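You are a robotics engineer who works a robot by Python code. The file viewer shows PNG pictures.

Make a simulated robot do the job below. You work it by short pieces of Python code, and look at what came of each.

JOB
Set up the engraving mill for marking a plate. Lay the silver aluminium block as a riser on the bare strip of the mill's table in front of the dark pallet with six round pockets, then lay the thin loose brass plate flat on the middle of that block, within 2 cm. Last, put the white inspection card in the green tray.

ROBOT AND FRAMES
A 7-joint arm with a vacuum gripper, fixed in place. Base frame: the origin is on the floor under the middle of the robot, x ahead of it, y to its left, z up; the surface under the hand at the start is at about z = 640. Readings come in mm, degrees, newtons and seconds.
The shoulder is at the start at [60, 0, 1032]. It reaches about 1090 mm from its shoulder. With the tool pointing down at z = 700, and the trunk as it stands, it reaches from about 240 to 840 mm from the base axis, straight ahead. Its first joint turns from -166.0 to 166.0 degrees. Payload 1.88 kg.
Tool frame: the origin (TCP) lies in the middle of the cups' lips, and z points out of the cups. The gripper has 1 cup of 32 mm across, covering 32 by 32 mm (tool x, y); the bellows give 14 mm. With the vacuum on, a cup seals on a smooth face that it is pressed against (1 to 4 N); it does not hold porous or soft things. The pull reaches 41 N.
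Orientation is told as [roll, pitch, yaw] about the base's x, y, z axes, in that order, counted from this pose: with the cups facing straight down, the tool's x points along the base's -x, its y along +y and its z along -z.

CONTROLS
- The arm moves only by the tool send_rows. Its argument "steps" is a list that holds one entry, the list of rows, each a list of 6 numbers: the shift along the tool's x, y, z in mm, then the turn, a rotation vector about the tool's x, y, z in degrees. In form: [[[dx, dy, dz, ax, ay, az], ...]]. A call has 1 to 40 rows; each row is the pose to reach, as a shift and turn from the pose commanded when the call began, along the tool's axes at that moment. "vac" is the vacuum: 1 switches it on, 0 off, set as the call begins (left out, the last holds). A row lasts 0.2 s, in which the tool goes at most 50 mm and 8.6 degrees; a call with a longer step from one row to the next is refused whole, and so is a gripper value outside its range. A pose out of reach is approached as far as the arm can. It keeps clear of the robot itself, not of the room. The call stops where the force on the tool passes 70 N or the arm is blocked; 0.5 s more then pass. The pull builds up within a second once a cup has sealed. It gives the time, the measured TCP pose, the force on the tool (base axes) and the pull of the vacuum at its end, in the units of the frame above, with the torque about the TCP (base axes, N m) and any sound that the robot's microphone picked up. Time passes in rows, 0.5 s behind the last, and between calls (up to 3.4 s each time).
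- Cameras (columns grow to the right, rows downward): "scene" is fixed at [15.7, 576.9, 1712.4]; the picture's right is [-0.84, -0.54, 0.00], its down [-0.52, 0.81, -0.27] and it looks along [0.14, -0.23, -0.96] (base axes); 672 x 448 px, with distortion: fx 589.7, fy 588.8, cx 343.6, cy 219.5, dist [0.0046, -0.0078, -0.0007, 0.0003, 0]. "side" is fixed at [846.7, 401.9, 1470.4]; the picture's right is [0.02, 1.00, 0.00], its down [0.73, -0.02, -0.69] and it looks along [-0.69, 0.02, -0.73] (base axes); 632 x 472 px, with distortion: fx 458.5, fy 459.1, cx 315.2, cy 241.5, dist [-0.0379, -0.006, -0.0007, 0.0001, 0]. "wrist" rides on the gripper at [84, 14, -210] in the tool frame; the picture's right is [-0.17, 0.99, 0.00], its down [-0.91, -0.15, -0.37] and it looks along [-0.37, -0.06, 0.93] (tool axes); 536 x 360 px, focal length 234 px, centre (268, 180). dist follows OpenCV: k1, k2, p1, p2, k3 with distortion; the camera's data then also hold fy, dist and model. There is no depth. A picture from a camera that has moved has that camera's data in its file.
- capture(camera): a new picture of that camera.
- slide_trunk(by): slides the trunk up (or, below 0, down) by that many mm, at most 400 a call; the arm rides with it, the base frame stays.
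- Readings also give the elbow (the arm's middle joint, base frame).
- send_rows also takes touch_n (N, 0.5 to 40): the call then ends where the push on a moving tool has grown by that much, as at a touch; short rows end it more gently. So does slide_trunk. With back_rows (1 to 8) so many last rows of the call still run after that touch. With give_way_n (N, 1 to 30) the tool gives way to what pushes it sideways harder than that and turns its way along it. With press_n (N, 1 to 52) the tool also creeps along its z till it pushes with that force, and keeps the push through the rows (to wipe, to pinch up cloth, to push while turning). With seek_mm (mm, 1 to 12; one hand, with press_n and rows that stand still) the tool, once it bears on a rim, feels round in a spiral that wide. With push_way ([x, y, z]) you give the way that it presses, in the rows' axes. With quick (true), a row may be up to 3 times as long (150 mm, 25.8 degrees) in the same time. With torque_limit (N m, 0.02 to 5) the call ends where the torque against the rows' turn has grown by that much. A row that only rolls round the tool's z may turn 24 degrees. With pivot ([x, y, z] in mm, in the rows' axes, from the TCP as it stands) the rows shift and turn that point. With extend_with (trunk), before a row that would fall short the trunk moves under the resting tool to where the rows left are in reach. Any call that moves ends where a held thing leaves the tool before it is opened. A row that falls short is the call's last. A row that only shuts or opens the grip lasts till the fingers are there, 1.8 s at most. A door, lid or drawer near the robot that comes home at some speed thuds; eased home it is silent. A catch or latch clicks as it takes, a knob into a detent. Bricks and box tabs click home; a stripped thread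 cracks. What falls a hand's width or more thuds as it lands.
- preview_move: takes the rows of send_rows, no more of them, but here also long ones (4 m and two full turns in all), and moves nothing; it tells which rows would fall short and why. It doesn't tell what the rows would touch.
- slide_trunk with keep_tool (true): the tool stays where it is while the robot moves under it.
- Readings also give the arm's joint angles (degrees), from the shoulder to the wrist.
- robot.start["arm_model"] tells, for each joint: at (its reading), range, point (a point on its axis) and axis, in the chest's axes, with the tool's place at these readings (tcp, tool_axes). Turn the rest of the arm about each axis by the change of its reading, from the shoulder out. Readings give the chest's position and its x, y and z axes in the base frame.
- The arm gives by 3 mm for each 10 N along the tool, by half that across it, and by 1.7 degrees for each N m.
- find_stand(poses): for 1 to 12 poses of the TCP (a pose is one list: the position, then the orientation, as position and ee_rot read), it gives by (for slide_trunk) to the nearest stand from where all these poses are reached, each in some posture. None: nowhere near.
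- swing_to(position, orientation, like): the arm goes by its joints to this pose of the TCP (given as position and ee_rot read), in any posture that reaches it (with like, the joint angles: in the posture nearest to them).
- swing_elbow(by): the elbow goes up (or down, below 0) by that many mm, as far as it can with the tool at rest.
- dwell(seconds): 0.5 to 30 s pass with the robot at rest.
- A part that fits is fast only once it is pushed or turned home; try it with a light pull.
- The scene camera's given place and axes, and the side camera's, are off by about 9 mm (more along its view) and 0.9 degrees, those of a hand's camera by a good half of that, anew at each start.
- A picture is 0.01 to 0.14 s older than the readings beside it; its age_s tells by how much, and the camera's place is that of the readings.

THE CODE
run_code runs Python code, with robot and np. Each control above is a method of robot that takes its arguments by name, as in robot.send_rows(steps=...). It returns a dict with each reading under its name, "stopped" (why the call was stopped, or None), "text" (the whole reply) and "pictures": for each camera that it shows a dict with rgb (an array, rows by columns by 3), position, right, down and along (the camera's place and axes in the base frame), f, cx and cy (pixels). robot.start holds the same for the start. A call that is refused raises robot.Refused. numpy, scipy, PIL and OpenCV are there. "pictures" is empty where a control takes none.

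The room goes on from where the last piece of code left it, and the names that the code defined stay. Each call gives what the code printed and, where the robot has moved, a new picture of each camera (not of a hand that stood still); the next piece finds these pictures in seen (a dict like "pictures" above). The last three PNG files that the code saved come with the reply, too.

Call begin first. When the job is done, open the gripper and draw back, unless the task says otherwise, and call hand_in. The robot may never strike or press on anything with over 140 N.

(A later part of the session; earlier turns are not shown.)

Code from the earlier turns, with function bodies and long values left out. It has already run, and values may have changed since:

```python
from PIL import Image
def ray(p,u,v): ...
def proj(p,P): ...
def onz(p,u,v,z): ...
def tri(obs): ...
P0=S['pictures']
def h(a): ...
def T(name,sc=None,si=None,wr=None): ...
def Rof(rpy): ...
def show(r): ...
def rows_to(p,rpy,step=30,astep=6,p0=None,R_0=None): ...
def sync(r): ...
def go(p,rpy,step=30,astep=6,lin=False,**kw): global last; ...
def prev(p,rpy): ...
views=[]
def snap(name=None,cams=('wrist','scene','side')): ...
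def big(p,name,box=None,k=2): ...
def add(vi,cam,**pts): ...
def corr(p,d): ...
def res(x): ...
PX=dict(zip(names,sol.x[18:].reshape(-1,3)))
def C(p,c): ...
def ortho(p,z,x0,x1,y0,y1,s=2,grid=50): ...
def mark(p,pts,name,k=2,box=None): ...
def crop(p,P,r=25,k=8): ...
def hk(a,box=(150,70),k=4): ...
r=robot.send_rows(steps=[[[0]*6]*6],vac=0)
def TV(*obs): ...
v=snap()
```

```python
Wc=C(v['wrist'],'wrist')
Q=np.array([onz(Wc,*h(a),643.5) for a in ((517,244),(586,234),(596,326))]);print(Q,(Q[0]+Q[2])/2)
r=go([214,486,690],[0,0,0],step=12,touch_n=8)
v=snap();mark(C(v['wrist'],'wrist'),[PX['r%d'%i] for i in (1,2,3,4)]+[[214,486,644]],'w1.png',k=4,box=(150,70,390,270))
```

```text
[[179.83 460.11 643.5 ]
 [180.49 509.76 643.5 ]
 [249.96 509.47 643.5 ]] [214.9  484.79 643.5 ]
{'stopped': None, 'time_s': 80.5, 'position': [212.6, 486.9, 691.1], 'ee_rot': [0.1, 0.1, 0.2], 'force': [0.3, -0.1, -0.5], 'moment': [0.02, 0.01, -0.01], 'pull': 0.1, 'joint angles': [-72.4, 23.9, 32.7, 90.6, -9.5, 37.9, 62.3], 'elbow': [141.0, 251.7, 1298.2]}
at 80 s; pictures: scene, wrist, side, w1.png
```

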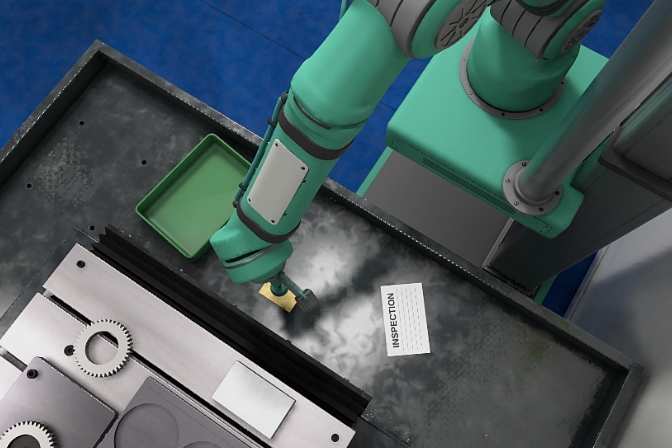

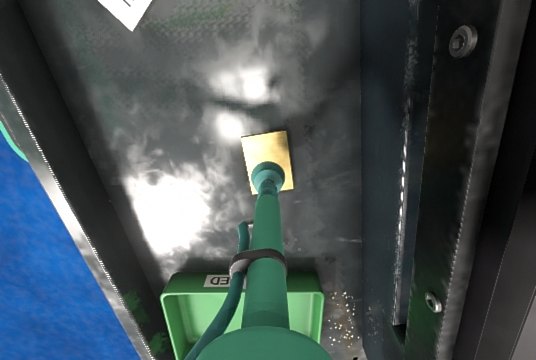

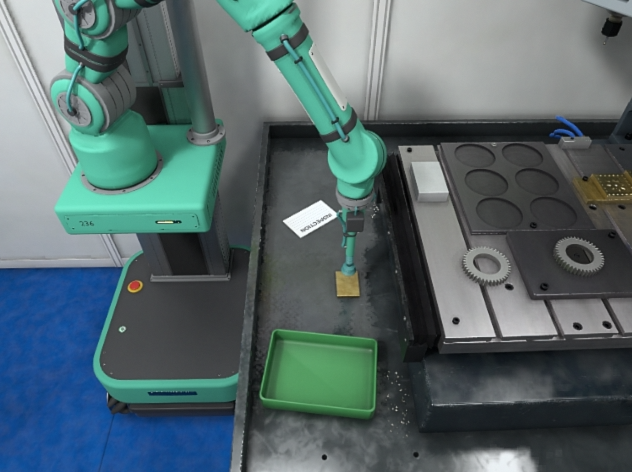

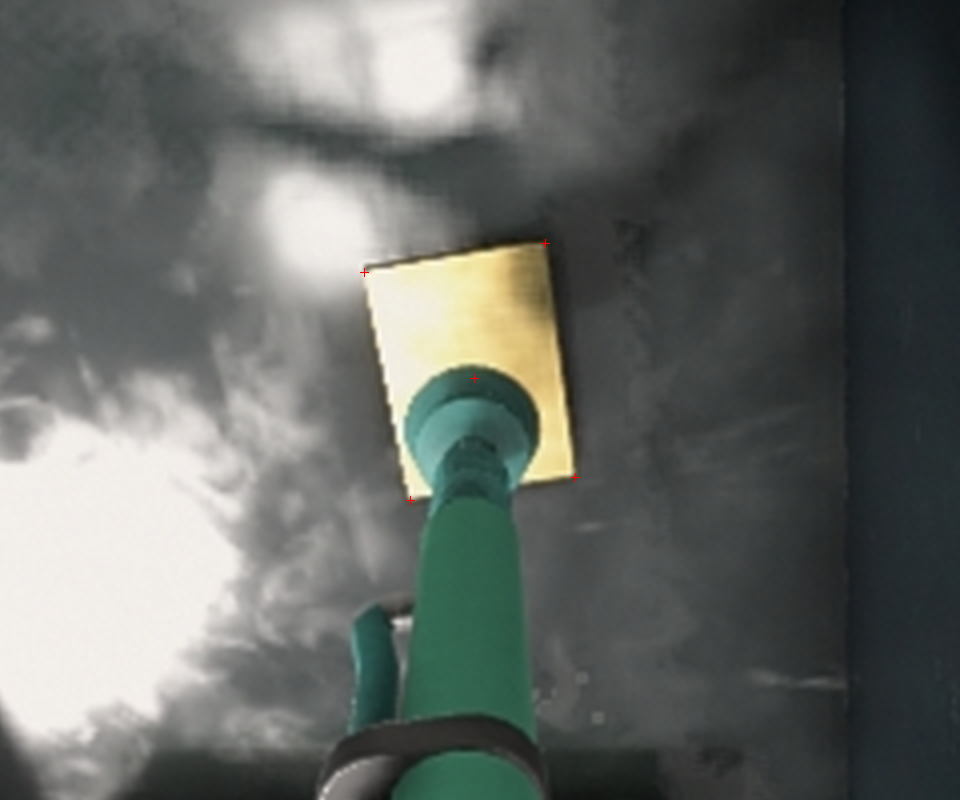

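```python
go([214,486,656],[0,0,0],step=6,touch_n=6)
r=go([214,486,630],[0,0,0],step=1.5,lin=True,touch_n=3.5)
r=robot.send_rows(steps=[[[0]*6]*5],vac=1);sync(r);show(r)
if r['pull']>25:
    go([214,484,665],[0,0,0],step=4)
    go([214,470,720],[0,0,0],step=12)
    r=robot.dwell(seconds=1);show(r)
v=snap();big(v['wrist'],'w1.png',box=(150,70,390,270),k=4)
```

```text
{'stopped': None, 'time_s': 82.9, 'position': [214.6, 485.2, 655.6], 'ee_rot': [0.1, 0.0, -0.2], 'force': [0.5, -0.4, 0.7], 'moment': [0.01, -0.01, 0.0], 'pull': 0.0, 'joint angles': [-72.2, 27.4, 34.3, 88.7, -8.5, 34.1, 63.7], 'elbow': [147.5, 271.7, 1276.5]}
{'stopped': "stopped in row 16: the force on the tool changed by as much as was asked; the commanded pose now lies on the row's line, as far along as the tool got", 'time_s': 86.5, 'position': [215.0, 486.3, 638.4], 'ee_rot': [-0.4, -0.2, -0.2], 'force': [1.5, -0.2, 3.5], 'moment': [0.0, 0.03, -0.04], 'pull': 0.0, 'joint angles': [-72.5, 29.4, 34.9, 87.3, -9.1, 33.1, 65.0], 'elbow': [147.8, 281.4, 1264.3]}
{'stopped': None, 'time_s': 88.1, 'position': [214.6, 485.5, 639.8], 'ee_rot': [-0.4, -0.2, -0.2], 'force': [1.8, 0.4, 1.7], 'moment': [0.01, 0.05, 0.04], 'pull': 40.9, 'joint angles': [-72.5, 29.5, 34.9, 87.3, -9.1, 33.1, 65.0], 'elbow': [148.9, 279.5, 1258.5]}
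{'stopped': None, 'time_s': 90.6, 'position': [214.4, 484.0, 663.7], 'ee_rot': [0.1, 0.0, 0.3], 'force': [-0.7, 0.5, -2.4], 'moment': [0.01, 0.03, 0.0], 'pull': 40.9, 'joint angles': [-72.3, 26.4, 34.2, 89.2, -8.9, 34.8, 63.2], 'elbow': [145.1, 269.7, 1282.5]}
{'stopped': None, 'time_s': 92.6, 'position': [212.0, 469.3, 719.8], 'ee_rot': [0.2, -0.1, -0.3], 'force': [0.0, -0.2, -2.0], 'moment': [-0.03, 0.0, -0.03], 'pull': 41.0, 'joint angles': [-71.9, 18.9, 32.7, 94.2, -10.1, 39.3, 62.1], 'elbow': [134.2, 233.4, 1318.8]}
{'stopped': None, 'time_s': 93.6, 'position': [213.8, 469.4, 720.4], 'ee_rot': [0.2, -0.1, -0.3], 'force': [-0.7, 0.4, -1.9], 'moment': [-0.01, 0.0, 0.0], 'pull': 40.7, 'joint angles': [-71.8, 18.8, 32.7, 94.3, -10.1, 39.4, 62.0], 'elbow': [135.8, 230.8, 1320.9]}
at 94 s; pictures: scene, wrist, side, w1.png
```

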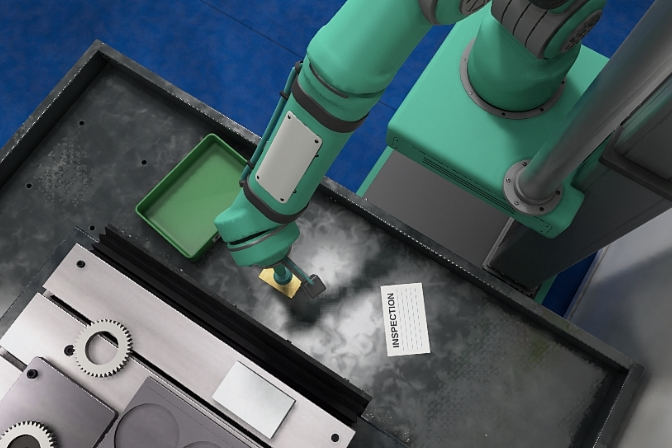

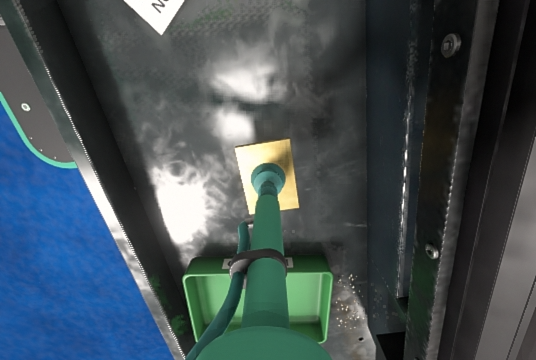

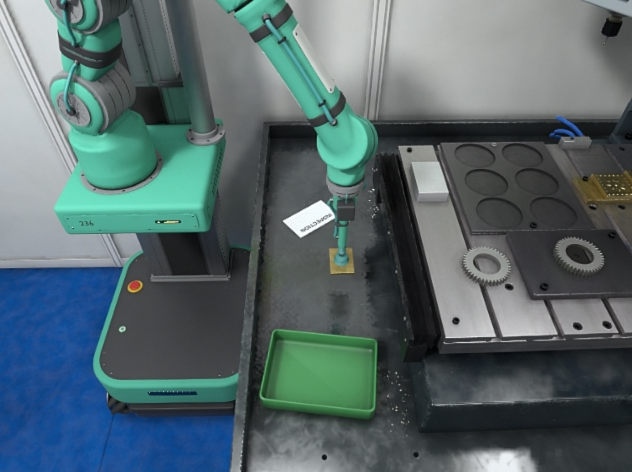

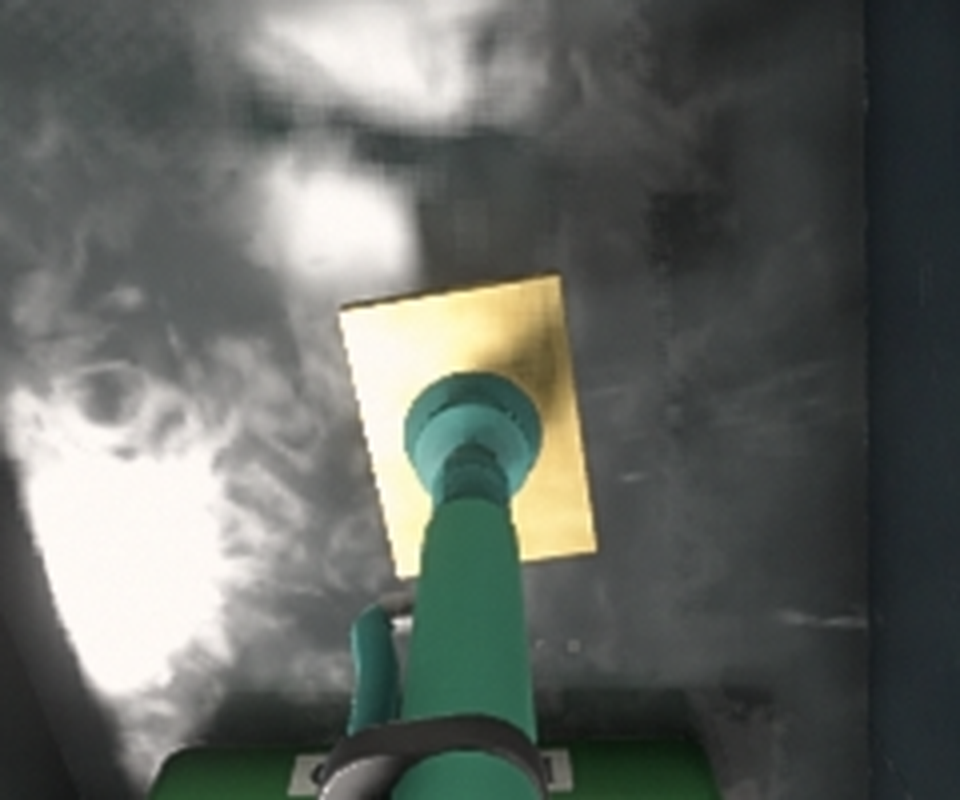

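```python
Wc=C(v['wrist'],'wrist');Rc=Rof(v['rpy'])
for dz in (0,2,4):
    Q=np.array([onz(Wc,*hk(a),v['pos'][2]+dz) for a in ((339,311),(559,275),(597,551),(398,578))])
    print(dz,np.linalg.norm(Q[0]-Q[1]),np.linalg.norm(Q[2]-Q[1]),(Q.mean(0)-v['pos']),np.degrees(np.arctan2(*(Q[2]-Q[1])[1::-1])))
go([200,470,935],[0,0,0],step=22)
go([119.5,648,925],[0,0,0],step=20)
go([119.5,648,897],[0,0,0],step=8)
v=snap();big(v['wrist'],'w1.png',box=(150,70,390,270),k=4)
```

```text
0 50.370540433036446 71.44233290903635 [ 2.1  -1.54  0.  ] 0.2782043194823895
2 49.885860355214696 70.75489387867385 [ 1.28 -1.41  2.  ] 0.27820431948239427
4 49.401180277392896 70.0674548483114 [ 0.47 -1.27  4.  ] 0.278204319482399
{'stopped': None, 'time_s': 97.8, 'position': [201.0, 470.6, 934.9], 'ee_rot': [-0.1, -0.1, 0.1], 'force': [-0.4, 0.0, -1.0], 'moment': [0.03, -0.02, 0.03], 'pull': 40.7, 'joint angles': [-73.3, 5.8, 19.6, 94.8, -19.5, 70.3, 53.8], 'elbow': [100.9, 134.2, 1401.0]}
{'stopped': None, 'time_s': 101.4, 'position': [121.4, 647.9, 924.7], 'ee_rot': [0.1, 0.0, 0.0], 'force': [-0.7, -0.2, -1.9], 'moment': [0.01, 0.0, 0.0], 'pull': 40.5, 'joint angles': [-84.6, 33.1, 11.6, 64.5, -24.0, 83.8, 60.3], 'elbow': [87.8, 276.5, 1318.7]}
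{'stopped': None, 'time_s': 103.3, 'position': [117.8, 648.0, 897.6], 'ee_rot': [0.1, 0.0, 0.0], 'force': [-0.5, -0.1, -2.5], 'moment': [0.01, 0.01, 0.02], 'pull': 40.9, 'joint angles': [-84.8, 33.4, 13.4, 65.6, -22.5, 79.8, 61.9], 'elbow': [85.4, 278.7, 1313.7]}
at 103 s; pictures: scene, wrist, side, w1.png
```

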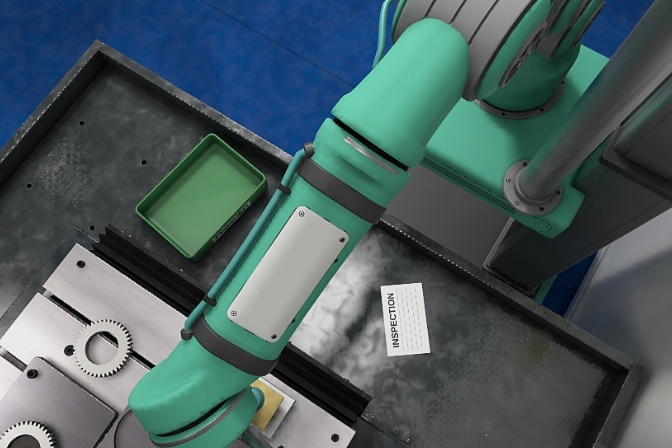

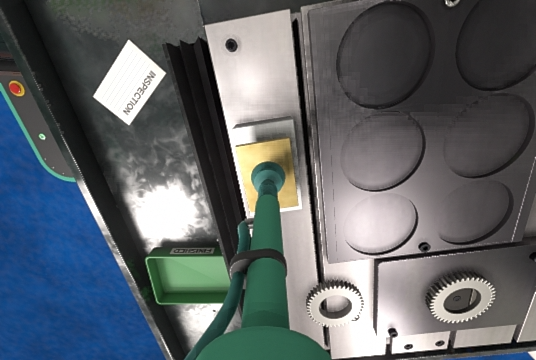

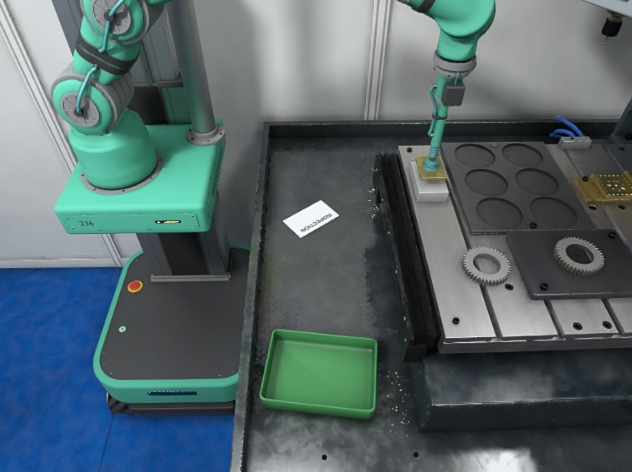

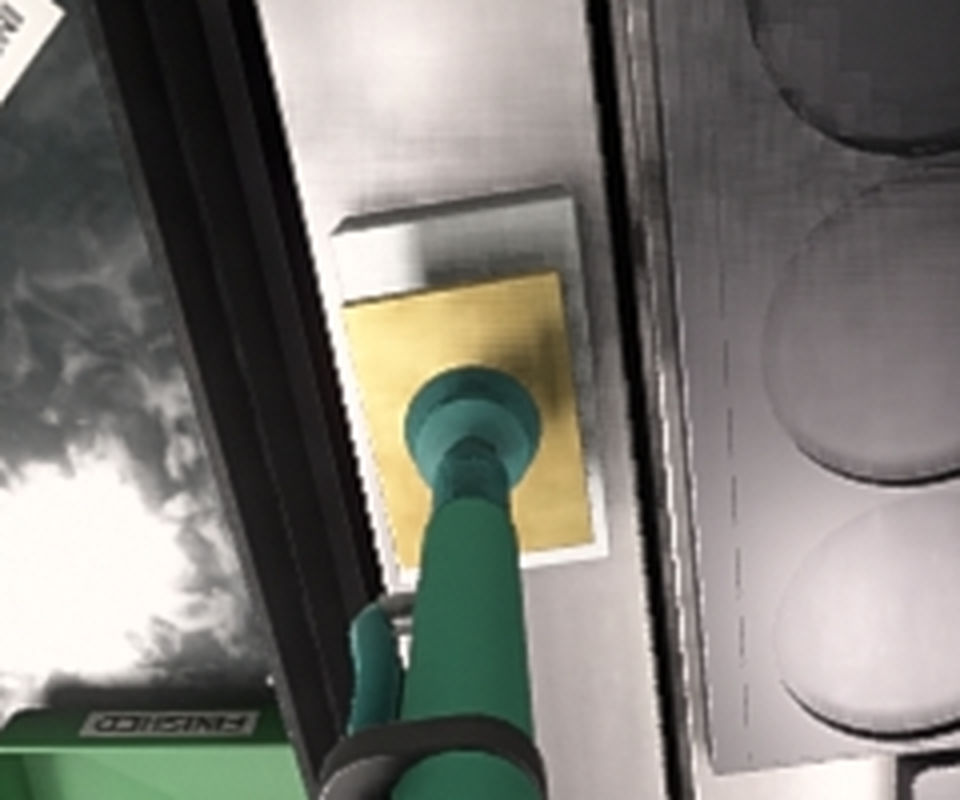

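```python
Wc=C(v['wrist'],'wrist')
B=np.array([onz(Wc,*hk(a),875) for a in ((331,235),(574,196),(608,555))]);bc=(B[0]+B[2])/2
Q=np.array([onz(Wc,*hk(a),v['pos'][2]) for a in ((342,308),(558,272),(594,545),(399,570))]);pc=Q.mean(0)
print(B,bc,Q,pc)
tgt=v['pos'][:2]+(bc-pc)[:2];print(tgt)
assert np.linalg.norm(tgt-[119.5,648])<5
r=go([*tgt,870],[0,0,0],step=1.2,lin=True,touch_n=3.5)
r=robot.dwell(seconds=1);show(r)
for i in range(6):
    if r['force'][2]>0.3: break
    r=robot.send_rows(steps=[[[0,0,0.5,0,0,0],[0,0,1,0,0,0]]+[[0,0,1,0,0,0]]*4]);sync(r);print(r['position'],r['force'],r['moment'],r['pull'],r['stopped'])
```

```text
[[ 70.03 619.79 875.  ]
 [ 69.97 678.96 875.  ]
 [168.33 677.11 875.  ]] [119.18 648.45 875.  ] [[ 82.9  622.85 897.6 ]
 [ 82.31 671.81 897.6 ]
 [151.8  672.36 897.6 ]
 [151.39 622.96 897.6 ]] [117.1 647.5 897.6]
[119.88 648.95]
{'stopped': "stopped in row 17: the force on the tool changed by as much as was asked; the commanded pose now lies on the row's line, as far along as the tool got", 'time_s': 107.2, 'position': [118.7, 649.0, 881.0], 'ee_rot': [0.1, -0.1, 0.0], 'force': [1.3, -0.6, -0.3], 'moment': [-0.04, -0.05, 0.04], 'pull': 40.8, 'joint angles': [-84.8, 34.1, 14.2, 65.6, -21.9, 77.9, 62.6], 'elbow': [83.7, 284.2, 1305.0]}
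{'stopped': None, 'time_s': 108.2, 'position': [119.2, 648.8, 882.3], 'ee_rot': [0.1, 0.0, 0.0], 'force': [0.2, 0.2, -1.3], 'moment': [-0.02, -0.05, 0.04], 'pull': 40.9, 'joint angles': [-84.7, 34.0, 14.2, 65.8, -21.9, 77.8, 62.6], 'elbow': [84.9, 284.0, 1303.5]}
[118.3, 648.9, 881.5] [0.5, -1.0, 1.1] [-0.05, -0.08, -0.01] 40.8 None
at 109 s; pictures: scene, wrist, side
```

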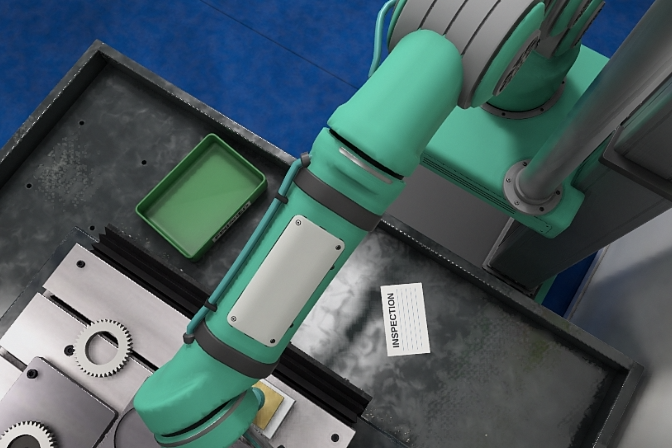

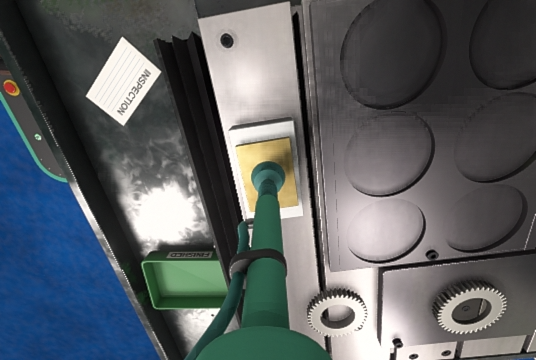

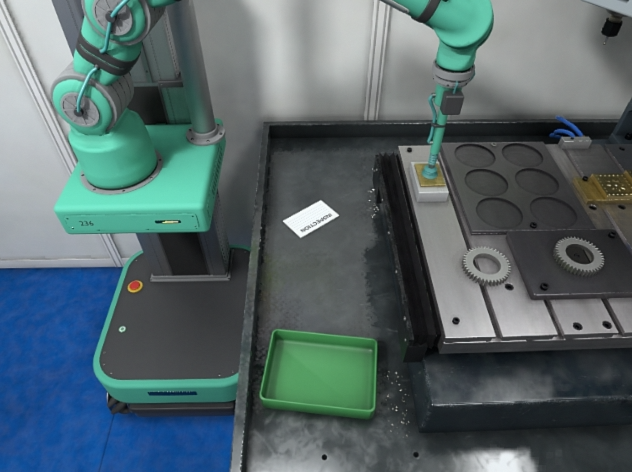

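```python
r=robot.send_rows(steps=[[[0]*6]*6],vac=0);sync(r);show(r)
go([118.7,648.9,902],[0,0,0],step=4)
go([170,640,955],[0,0,0],step=20)
v=snap()
Image.fromarray(ortho(C(v['wrist'],'wrist'),878,20,230,590,720,s=5)).save('o.png')
go([330,440,930],[0,0,0],step=25)
go([470,420,850],[0,0,0],step=25)
v=snap();big(v['wrist'],'w1.png')
Image.fromarray(np.hstack([ortho(C(v[c],c),680,300,580,270,580,s=2) for c in ('wrist',)]+[ortho(C(views[-2][c],c),680,300,580,270,580,s=2) for c in ('side',)])).save('o2.png')
```

```text
{'stopped': None, 'time_s': 111.8, 'position': [119.5, 647.6, 879.9], 'ee_rot': [0.0, -0.1, 0.0], 'force': [-0.2, 0.8, 0.5], 'moment': [-0.06, 0.04, 0.04], 'pull': 0.1, 'joint angles': [-84.8, 33.9, 14.3, 66.0, -21.9, 77.7, 62.8], 'elbow': [86.9, 283.8, 1310.0]}
{'stopped': None, 'time_s': 114.0, 'position': [118.0, 650.9, 901.1], 'ee_rot': [0.0, -0.1, 0.0], 'force': [-0.5, 0.1, -0.1], 'moment': [0.03, 0.03, 0.02], 'pull': 0.1, 'joint angles': [-84.8, 33.5, 13.0, 65.0, -23.1, 80.9, 61.7], 'elbow': [85.8, 279.6, 1313.5]}
{'stopped': None, 'time_s': 115.9, 'position': [169.9, 639.4, 955.6], 'ee_rot': [0.0, -0.1, 0.0], 'force': [-0.3, 0.1, -0.5], 'moment': [-0.03, 0.04, 0.01], 'pull': 0.1, 'joint angles': [-80.1, 32.2, 9.9, 63.6, -25.8, 88.3, 54.1], 'elbow': [107.6, 264.5, 1328.5]}
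{'stopped': None, 'time_s': 119.9, 'position': [329.7, 439.8, 929.0], 'ee_rot': [-0.2, 0.4, 0.1], 'force': [0.1, -0.6, -0.2], 'moment': [0.05, 0.0, 0.02], 'pull': 0.1, 'joint angles': [-58.2, 9.7, 19.5, 90.2, -19.6, 71.8, 38.1], 'elbow': [146.7, 139.3, 1391.6]}
{'stopped': None, 'time_s': 122.5, 'position': [471.5, 420.6, 850.5], 'ee_rot': [-0.1, 0.2, -0.1], 'force': [0.5, -0.2, 0.3], 'moment': [-0.01, -0.03, 0.02], 'pull': 0.0, 'joint angles': [-45.5, 23.9, 20.3, 79.4, -18.0, 66.4, 27.2], 'elbow': [232.1, 173.9, 1335.8]}
at 123 s; pictures: scene, wrist, side, o.png, w1.png, o2.png
```

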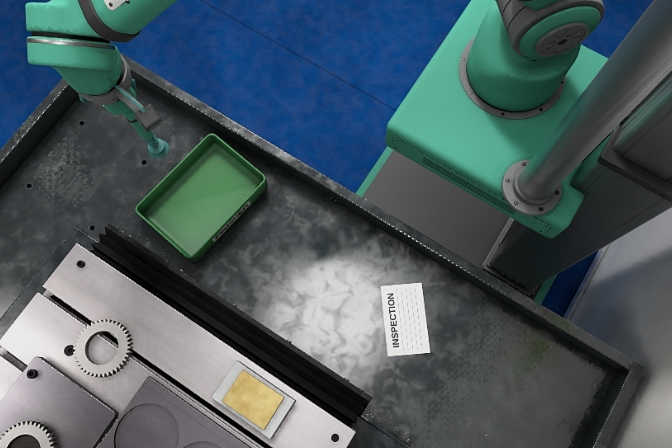

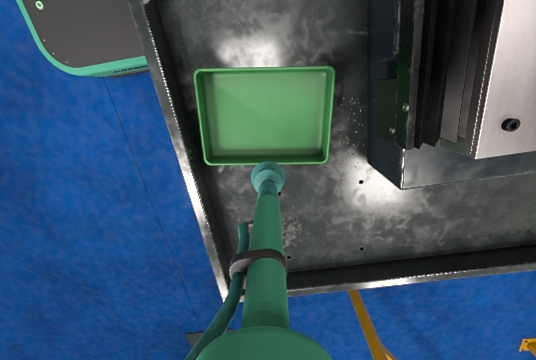

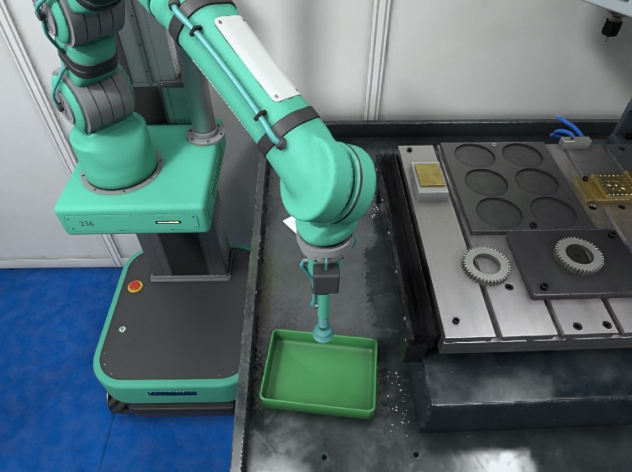

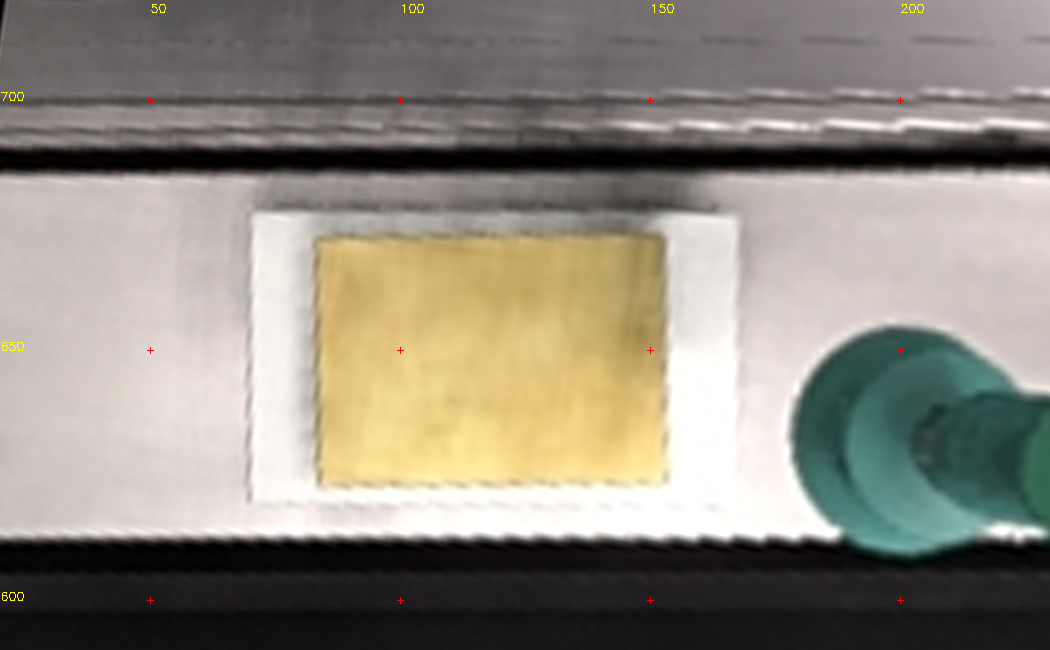

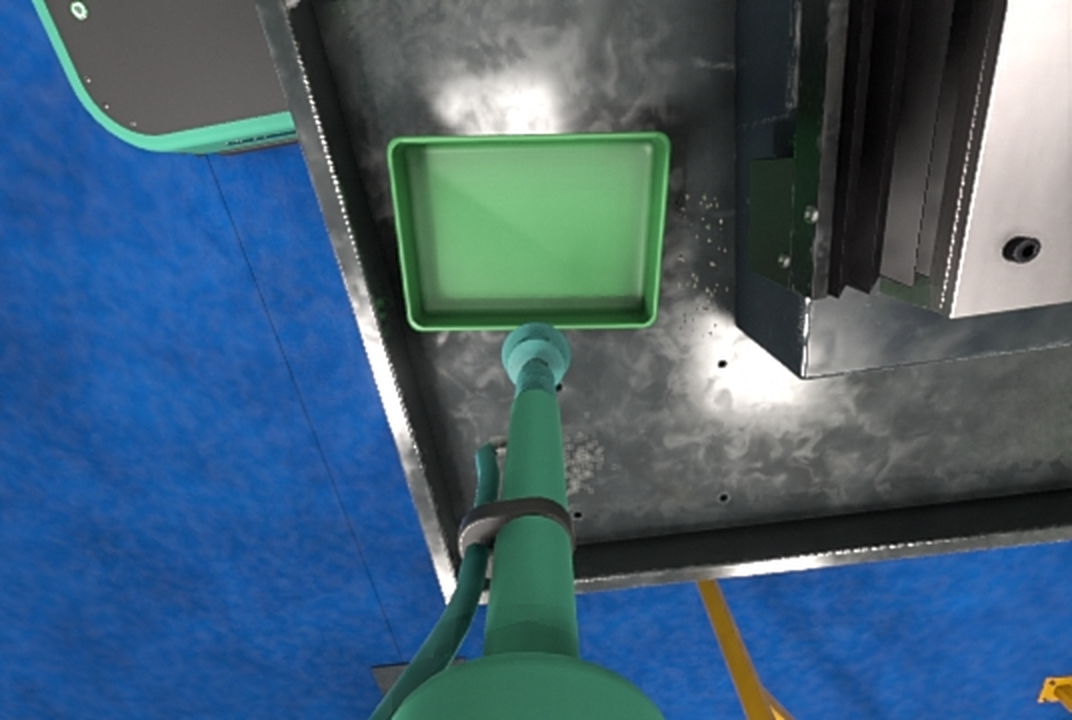

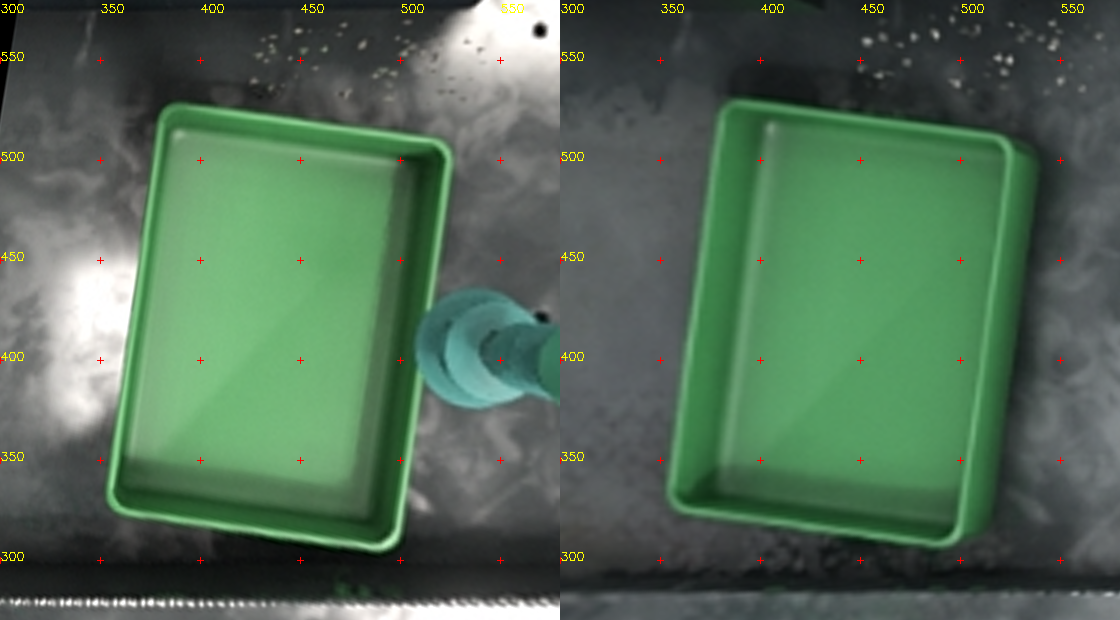

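```python
go([200,420,800],[0,0,10],step=30)
prev([-3,407,632],[0,0,20])
go([-3,407,750],[0,0,20],step=25)
go([-3,407,690],[0,0,20],step=15)
v=snap();mark(C(v['wrist'],'wrist'),[PX['c%d'%i] for i in (1,2,3,4)]+[[-3,407,640]],'w1.png',k=4,box=(150,70,390,270))
```

```text
{'stopped': None, 'time_s': 126.2, 'position': [199.4, 419.1, 799.3], 'ee_rot': [0.1, -0.5, 10.0], 'force': [-1.3, -0.2, -0.3], 'moment': [0.02, 0.0, 0.01], 'pull': 0.1, 'joint angles': [-71.8, 3.9, 32.6, 103.6, -12.5, 46.0, 50.3], 'elbow': [110.9, 154.5, 1375.2]}
every row is in reach
{'stopped': None, 'time_s': 129.2, 'position': [-2.6, 406.5, 750.9], 'ee_rot': [-0.1, -0.2, 19.9], 'force': [1.0, 0.1, 0.3], 'moment': [0.01, -0.01, -0.01], 'pull': 0.1, 'joint angles': [-98.8, 3.6, 38.2, 105.9, -9.8, 37.5, 69.4], 'elbow': [32.9, 172.7, 1361.3]}
{'stopped': None, 'time_s': 131.1, 'position': [-3.9, 408.4, 689.6], 'ee_rot': [0.1, 0.0, 19.9], 'force': [0.4, -0.1, 0.5], 'moment': [-0.02, -0.01, -0.02], 'pull': 0.2, 'joint angles': [-98.8, 9.4, 42.8, 102.8, -6.9, 28.8, 71.2], 'elbow': [26.9, 211.6, 1326.5]}
at 131 s; pictures: scene, wrist, side, w1.png
```

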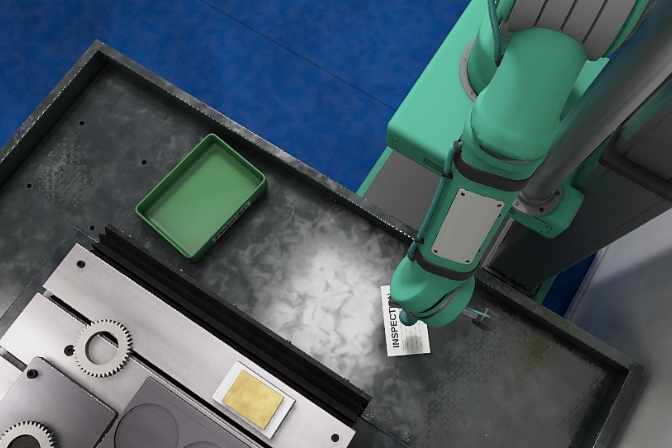

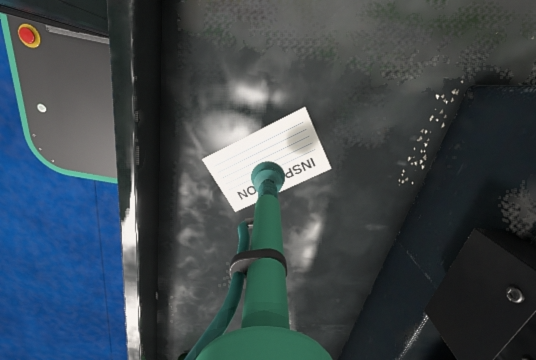

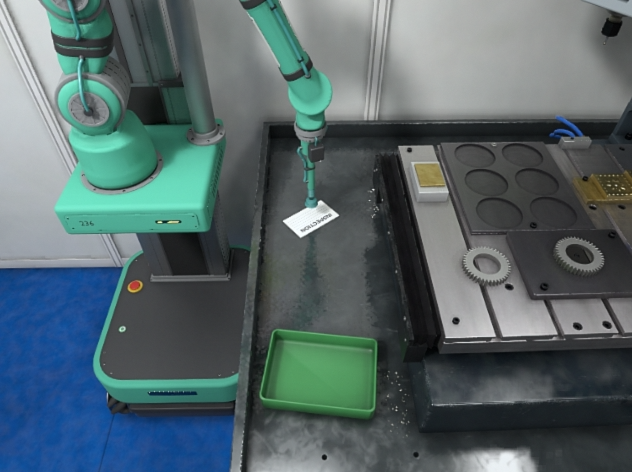

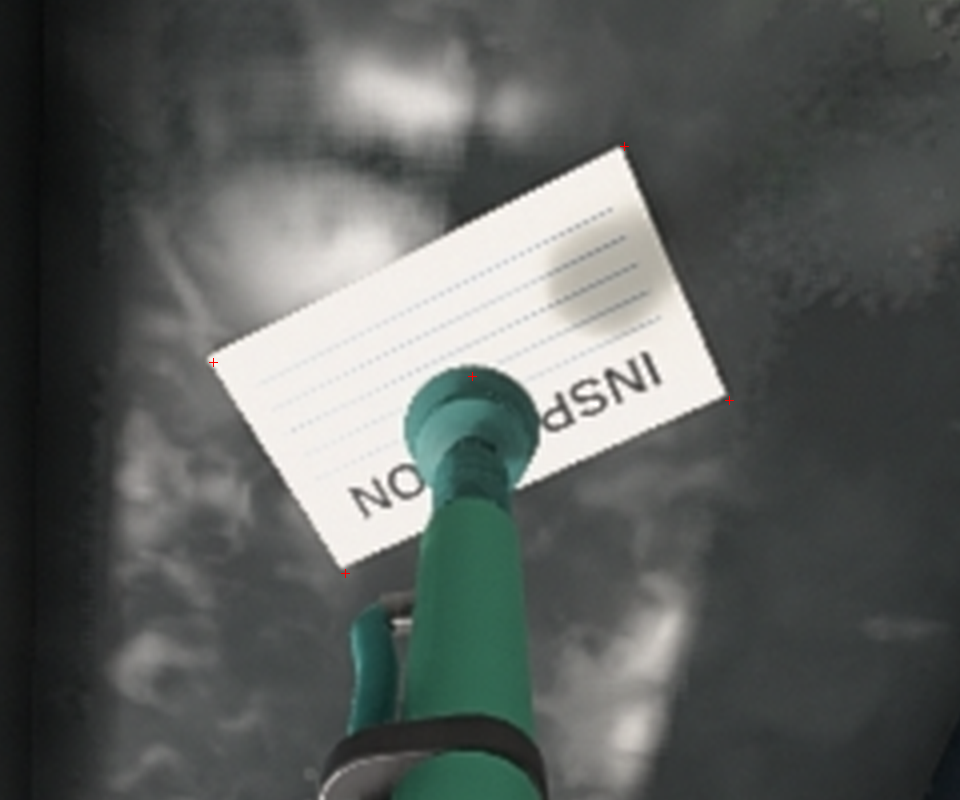

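```python
go([-3.5,406.5,652],[0,0,20],step=8)
r=go([-3.5,406.5,626],[0,0,20],step=1.5,lin=True,touch_n=3.5)
r=robot.send_rows(steps=[[[0]*6]*5],vac=1);sync(r);show(r)
if r['pull']>5:
    r=go([-3.5,406.5,655],[0,0,20],step=3,touch_n=12)
    if not r['stopped']: go([0,406.5,700],[0,0,20],step=10)
v=snap();big(v['wrist'],'w1.png',box=(150,70,390,270),k=4)
```

```text
{'stopped': None, 'time_s': 133.0, 'position': [-5.0, 406.1, 652.9], 'ee_rot': [0.0, 0.6, 19.9], 'force': [1.1, -0.6, -0.4], 'moment': [0.0, -0.02, 0.0], 'pull': 0.0, 'joint angles': [-98.5, 13.5, 45.2, 100.3, -4.4, 24.4, 70.8], 'elbow': [27.1, 231.9, 1301.7]}
{'stopped': "stopped in row 14: the force on the tool changed by as much as was asked; the commanded pose now lies on the row's line, as far along as the tool got", 'time_s': 136.4, 'position': [-2.9, 407.3, 636.0], 'ee_rot': [0.0, 0.4, 20.2], 'force': [-0.5, 1.0, 2.4], 'moment': [0.01, -0.01, 0.01], 'pull': 0.1, 'joint angles': [-98.6, 15.6, 46.3, 98.8, -4.8, 22.4, 71.9], 'elbow': [23.5, 246.0, 1292.2]}
{'stopped': None, 'time_s': 138.0, 'position': [-2.7, 407.2, 635.7], 'ee_rot': [-0.1, 0.3, 20.2], 'force': [0.2, -0.3, 1.9], 'moment': [-0.04, 0.01, -0.02], 'pull': 11.2, 'joint angles': [-98.6, 15.7, 46.2, 98.7, -5.0, 22.5, 72.1], 'elbow': [23.5, 246.0, 1292.2]}
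{'stopped': None, 'time_s': 140.5, 'position': [-3.8, 405.2, 653.7], 'ee_rot': [0.0, -0.3, 20.3], 'force': [-0.3, 0.4, 0.3], 'moment': [0.01, 0.02, -0.02], 'pull': 11.2, 'joint angles': [-99.2, 13.3, 45.2, 100.4, -6.8, 24.3, 73.4], 'elbow': [23.2, 232.5, 1302.7]}
{'stopped': None, 'time_s': 142.4, 'position': [-1.1, 406.3, 700.3], 'ee_rot': [-0.1, -0.3, 19.7], 'force': [0.8, -0.1, 0.7], 'moment': [0.0, 0.0, 0.0], 'pull': 11.1, 'joint angles': [-98.6, 7.9, 42.2, 103.7, -8.3, 30.2, 71.7], 'elbow': [27.5, 205.4, 1337.2]}
at 142 s; pictures: scene, wrist, side, w1.png
```

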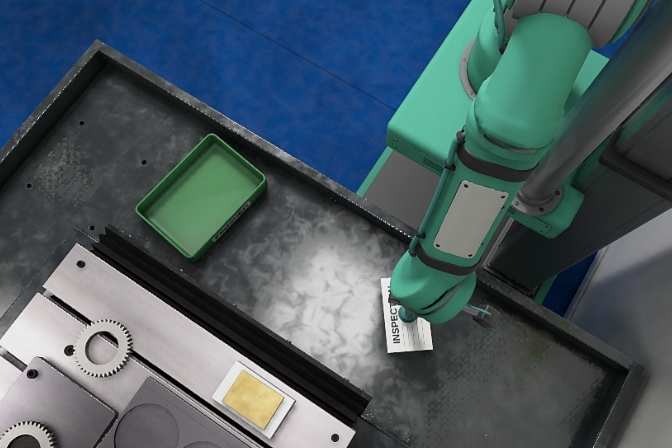

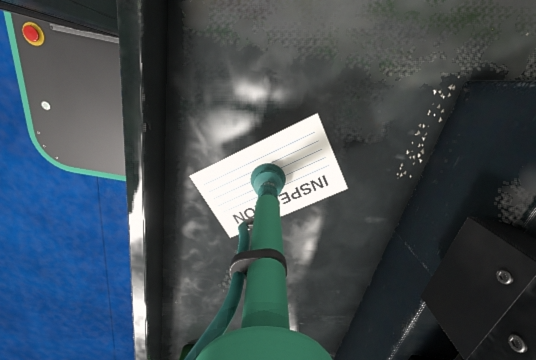

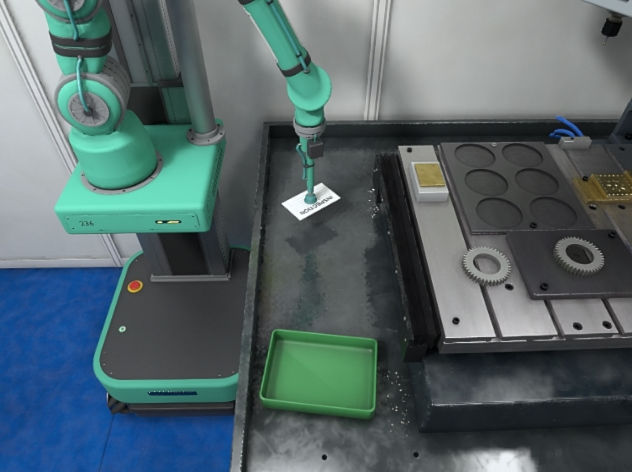

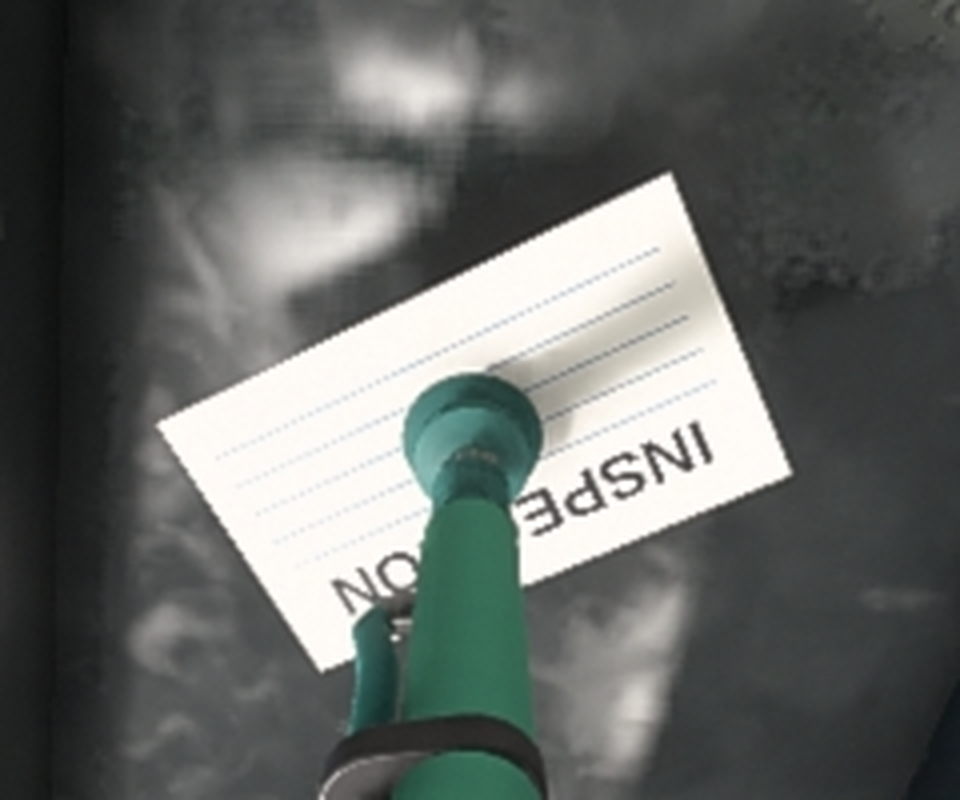

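```python
go([60,415,750],[0,0,15],step=14)
go([300,417,750],[0,0,-12],step=16)
go([440,417,740],[0,0,-26],step=14)
go([440,417,700],[0,0,-26],step=10)
v=snap();big(v['wrist'],'w1.png')
```

```text
{'stopped': None, 'time_s': 144.7, 'position': [61.5, 415.1, 749.4], 'ee_rot': [0.1, 0.2, 14.9], 'force': [-0.8, 0.0, -0.4], 'moment': [0.0, 0.01, 0.0], 'pull': 10.8, 'joint angles': [-89.6, 3.9, 38.3, 105.4, -9.1, 37.4, 64.5], 'elbow': [63.9, 175.3, 1357.7]}
{'stopped': None, 'time_s': 150.0, 'position': [300.4, 417.3, 749.3], 'ee_rot': [-0.1, 0.2, -11.6], 'force': [0.3, 0.0, -0.1], 'moment': [0.06, -0.02, -0.02], 'pull': 11.4, 'joint angles': [-59.9, 12.9, 35.1, 94.7, -11.0, 43.4, 60.1], 'elbow': [170.6, 191.6, 1335.4]}
{'stopped': None, 'time_s': 153.4, 'position': [438.4, 415.8, 739.5], 'ee_rot': [0.1, 0.1, -26.2], 'force': [-0.2, -0.5, 0.4], 'moment': [0.0, 0.03, -0.01], 'pull': 11.0, 'joint angles': [-47.5, 25.1, 30.8, 81.0, -13.0, 50.1, 60.4], 'elbow': [241.9, 200.6, 1299.9]}
{'stopped': None, 'time_s': 155.1, 'position': [441.3, 417.8, 701.7], 'ee_rot': [0.0, 0.1, -26.2], 'force': [0.9, 0.4, -0.6], 'moment': [0.0, 0.0, 0.02], 'pull': 11.3, 'joint angles': [-47.4, 28.8, 32.3, 79.0, -11.8, 46.2, 61.5], 'elbow': [253.0, 212.0, 1274.4]}
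at 155 s; pictures: scene, wrist, side, w1.png
```

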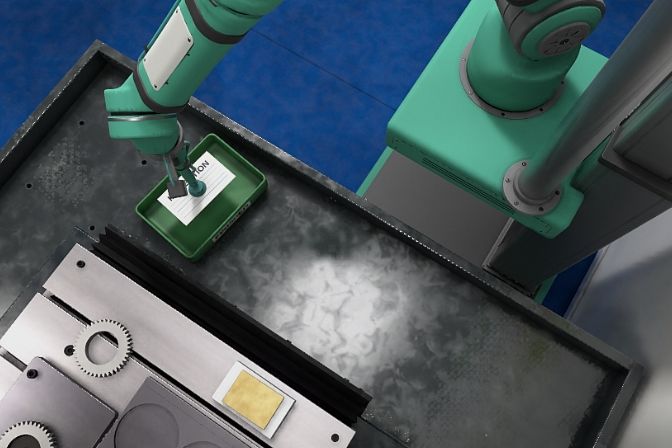

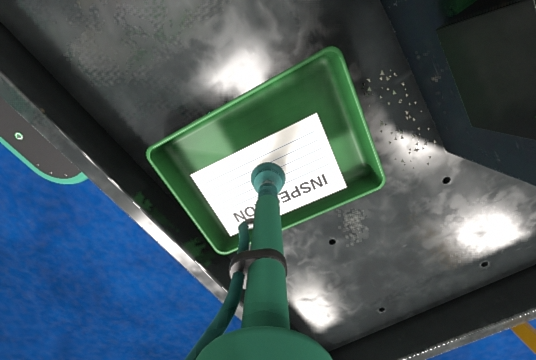

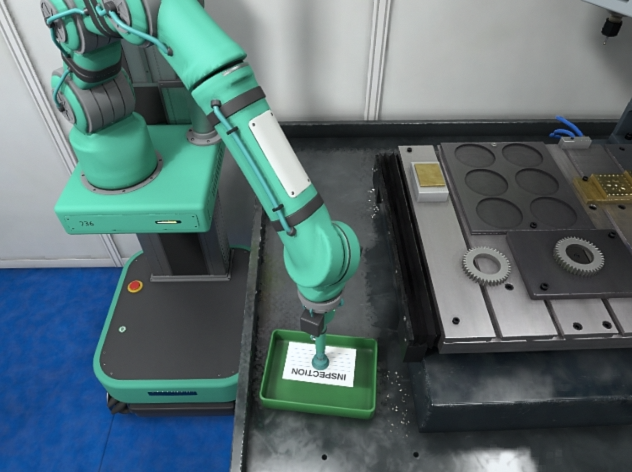

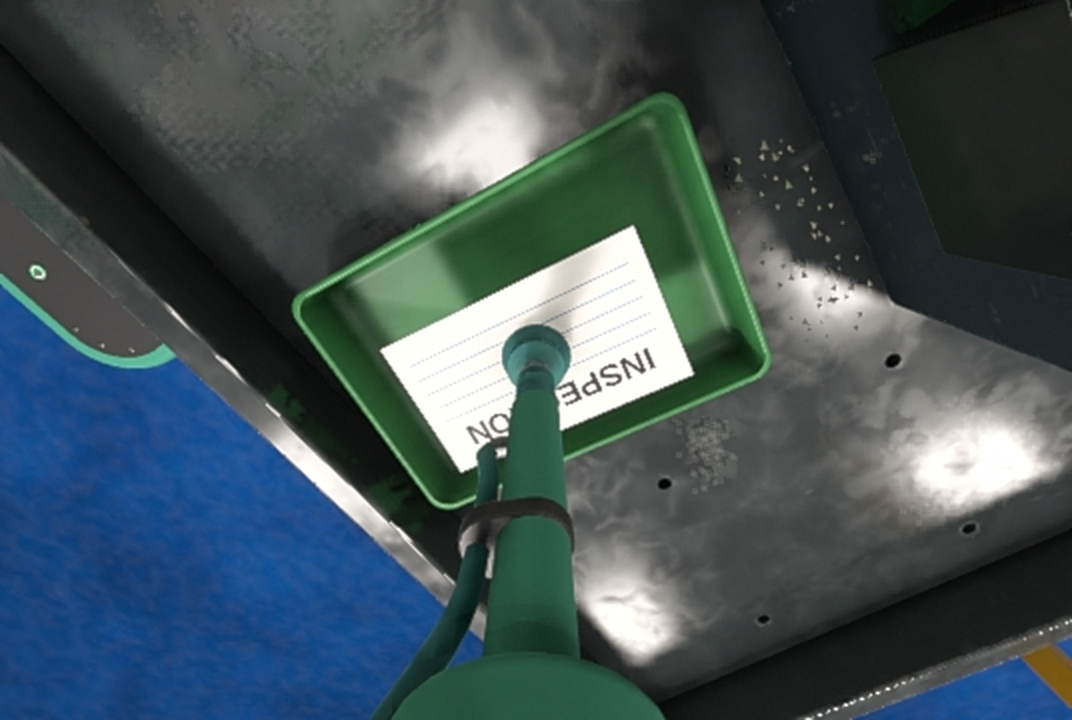

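```python
r=go([440,417,658],[0,0,-26],step=6,touch_n=4)
if not r['stopped']: r=go([440,417,632],[0,0,-26],step=1.2,lin=True,touch_n=2.5)
r=robot.dwell(seconds=1);show(r)
```

```text
{'stopped': None, 'time_s': 158.2, 'position': [440.6, 416.4, 656.1], 'ee_rot': [0.1, 0.1, -26.2], 'force': [0.1, 0.5, -0.4], 'moment': [-0.02, 0.01, 0.03], 'pull': 10.7, 'joint angles': [-47.6, 32.7, 34.1, 77.1, -10.6, 41.7, 62.8], 'elbow': [265.3, 228.1, 1247.4]}
{'stopped': "stopped in row 13: the force on the tool changed by as much as was asked; the commanded pose now lies on the row's line, as far along as the tool got", 'time_s': 161.3, 'position': [439.2, 416.5, 643.9], 'ee_rot': [0.1, 0.0, -25.7], 'force': [0.0, -1.3, 1.3], 'moment': [-0.02, 0.02, 0.01], 'pull': 10.9, 'joint angles': [-47.6, 34.0, 34.5, 76.4, -10.4, 40.8, 62.7], 'elbow': [269.0, 232.0, 1241.8]}
{'stopped': None, 'time_s': 162.3, 'position': [439.2, 416.7, 644.0], 'ee_rot': [0.1, 0.0, -25.7], 'force': [-0.7, -0.3, 0.8], 'moment': [-0.06, 0.02, -0.02], 'pull': 10.7, 'joint angles': [-47.6, 34.0, 34.5, 76.4, -10.4, 40.7, 62.7], 'elbow': [269.0, 232.0, 1241.8]}
at 162 s; pictures: scene, wrist, side
```

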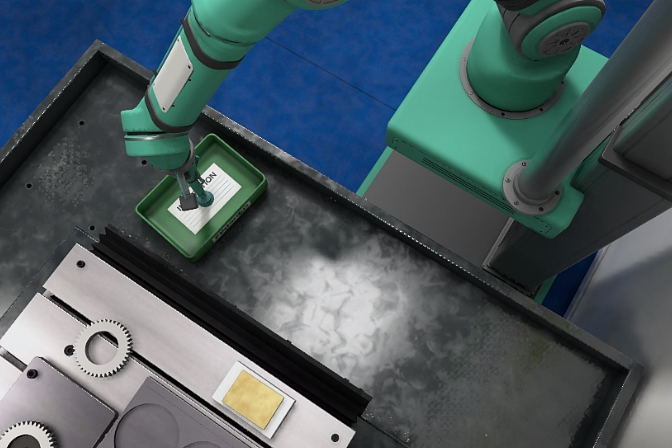

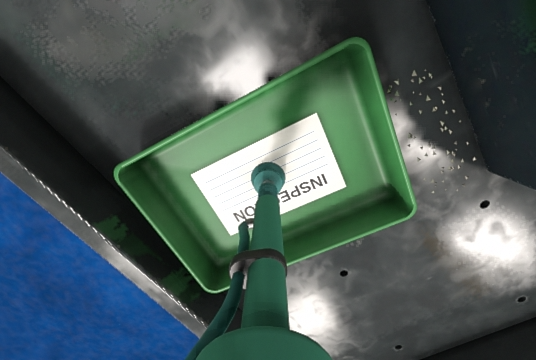

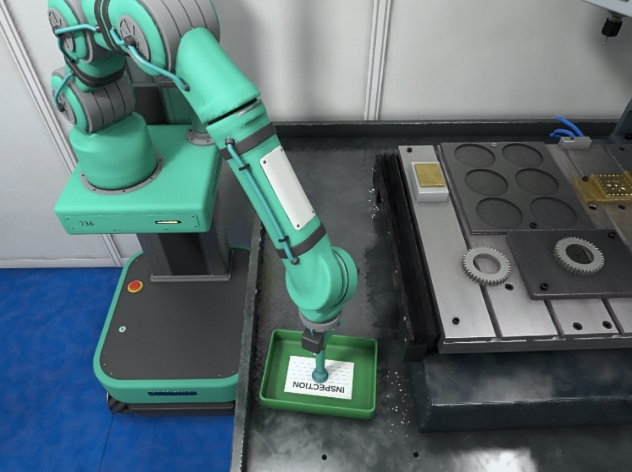

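```python
r=robot.send_rows(steps=[[[0]*6]*8],vac=0);sync(r);show(r)
go([439.5,416.6,668],[0,0,-25.8],step=3)
go([439.5,416.6,780],[0,0,-20],step=20)
go([310,460,1038],[0,0,0],step=28)
r=robot.dwell(seconds=2);show(r)
v=snap()
big(v['side'],'s.png');big(v['scene'],'sc.png')
d=[np.clip(np.abs(v[c]['rgb'].astype(int)-P0[c]['rgb'].astype(int))*2,0,255).astype('u1')[:448] for c in ('scene','side')]
Image.fromarray(np.hstack(d)).save('d.png')
```

```text
{'stopped': None, 'time_s': 164.6, 'position': [439.9, 416.4, 644.1], 'ee_rot': [0.0, 0.0, -25.7], 'force': [-0.1, 0.1, 0.9], 'moment': [0.0, 0.0, -0.02], 'pull': 0.1, 'joint angles': [-47.6, 34.0, 34.4, 76.3, -10.5, 40.9, 62.6], 'elbow': [269.0, 232.0, 1241.8]}
{'stopped': None, 'time_s': 167.5, 'position': [439.2, 416.4, 667.8], 'ee_rot': [0.1, 0.0, -25.7], 'force': [0.6, 0.1, 0.7], 'moment': [0.03, 0.02, -0.02], 'pull': 0.1, 'joint angles': [-47.6, 31.5, 33.7, 77.7, -11.0, 42.9, 62.1], 'elbow': [262.7, 222.6, 1257.2]}
{'stopped': None, 'time_s': 169.9, 'position': [439.0, 418.3, 780.3], 'ee_rot': [-0.3, -0.1, -20.2], 'force': [0.0, -0.3, 1.0], 'moment': [0.02, 0.0, 0.0], 'pull': 0.0, 'joint angles': [-47.9, 22.7, 28.6, 81.3, -15.0, 55.6, 53.4], 'elbow': [229.9, 190.8, 1315.1]}
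{'stopped': None, 'time_s': 173.9, 'position': [309.9, 458.9, 1038.3], 'ee_rot': [0.2, -0.4, -0.3], 'force': [-0.1, 0.5, 0.7], 'moment': [0.01, -0.02, 0.0], 'pull': 0.1, 'joint angles': [-61.5, 7.8, 14.7, 82.4, -26.4, 89.0, 35.5], 'elbow': [125.9, 123.2, 1405.3]}
{'stopped': None, 'time_s': 175.9, 'position': [310.0, 458.8, 1038.1], 'ee_rot': [0.2, -0.4, -0.3], 'force': [-0.8, 0.4, -0.3], 'moment': [-0.02, -0.01, 0.0], 'pull': 0.1, 'joint angles': [-61.4, 7.9, 14.7, 82.4, -26.4, 89.0, 35.5], 'elbow': [125.9, 123.2, 1405.3]}
at 176 s; pictures: scene, wrist, side, s.png, sc.png, d.png
```

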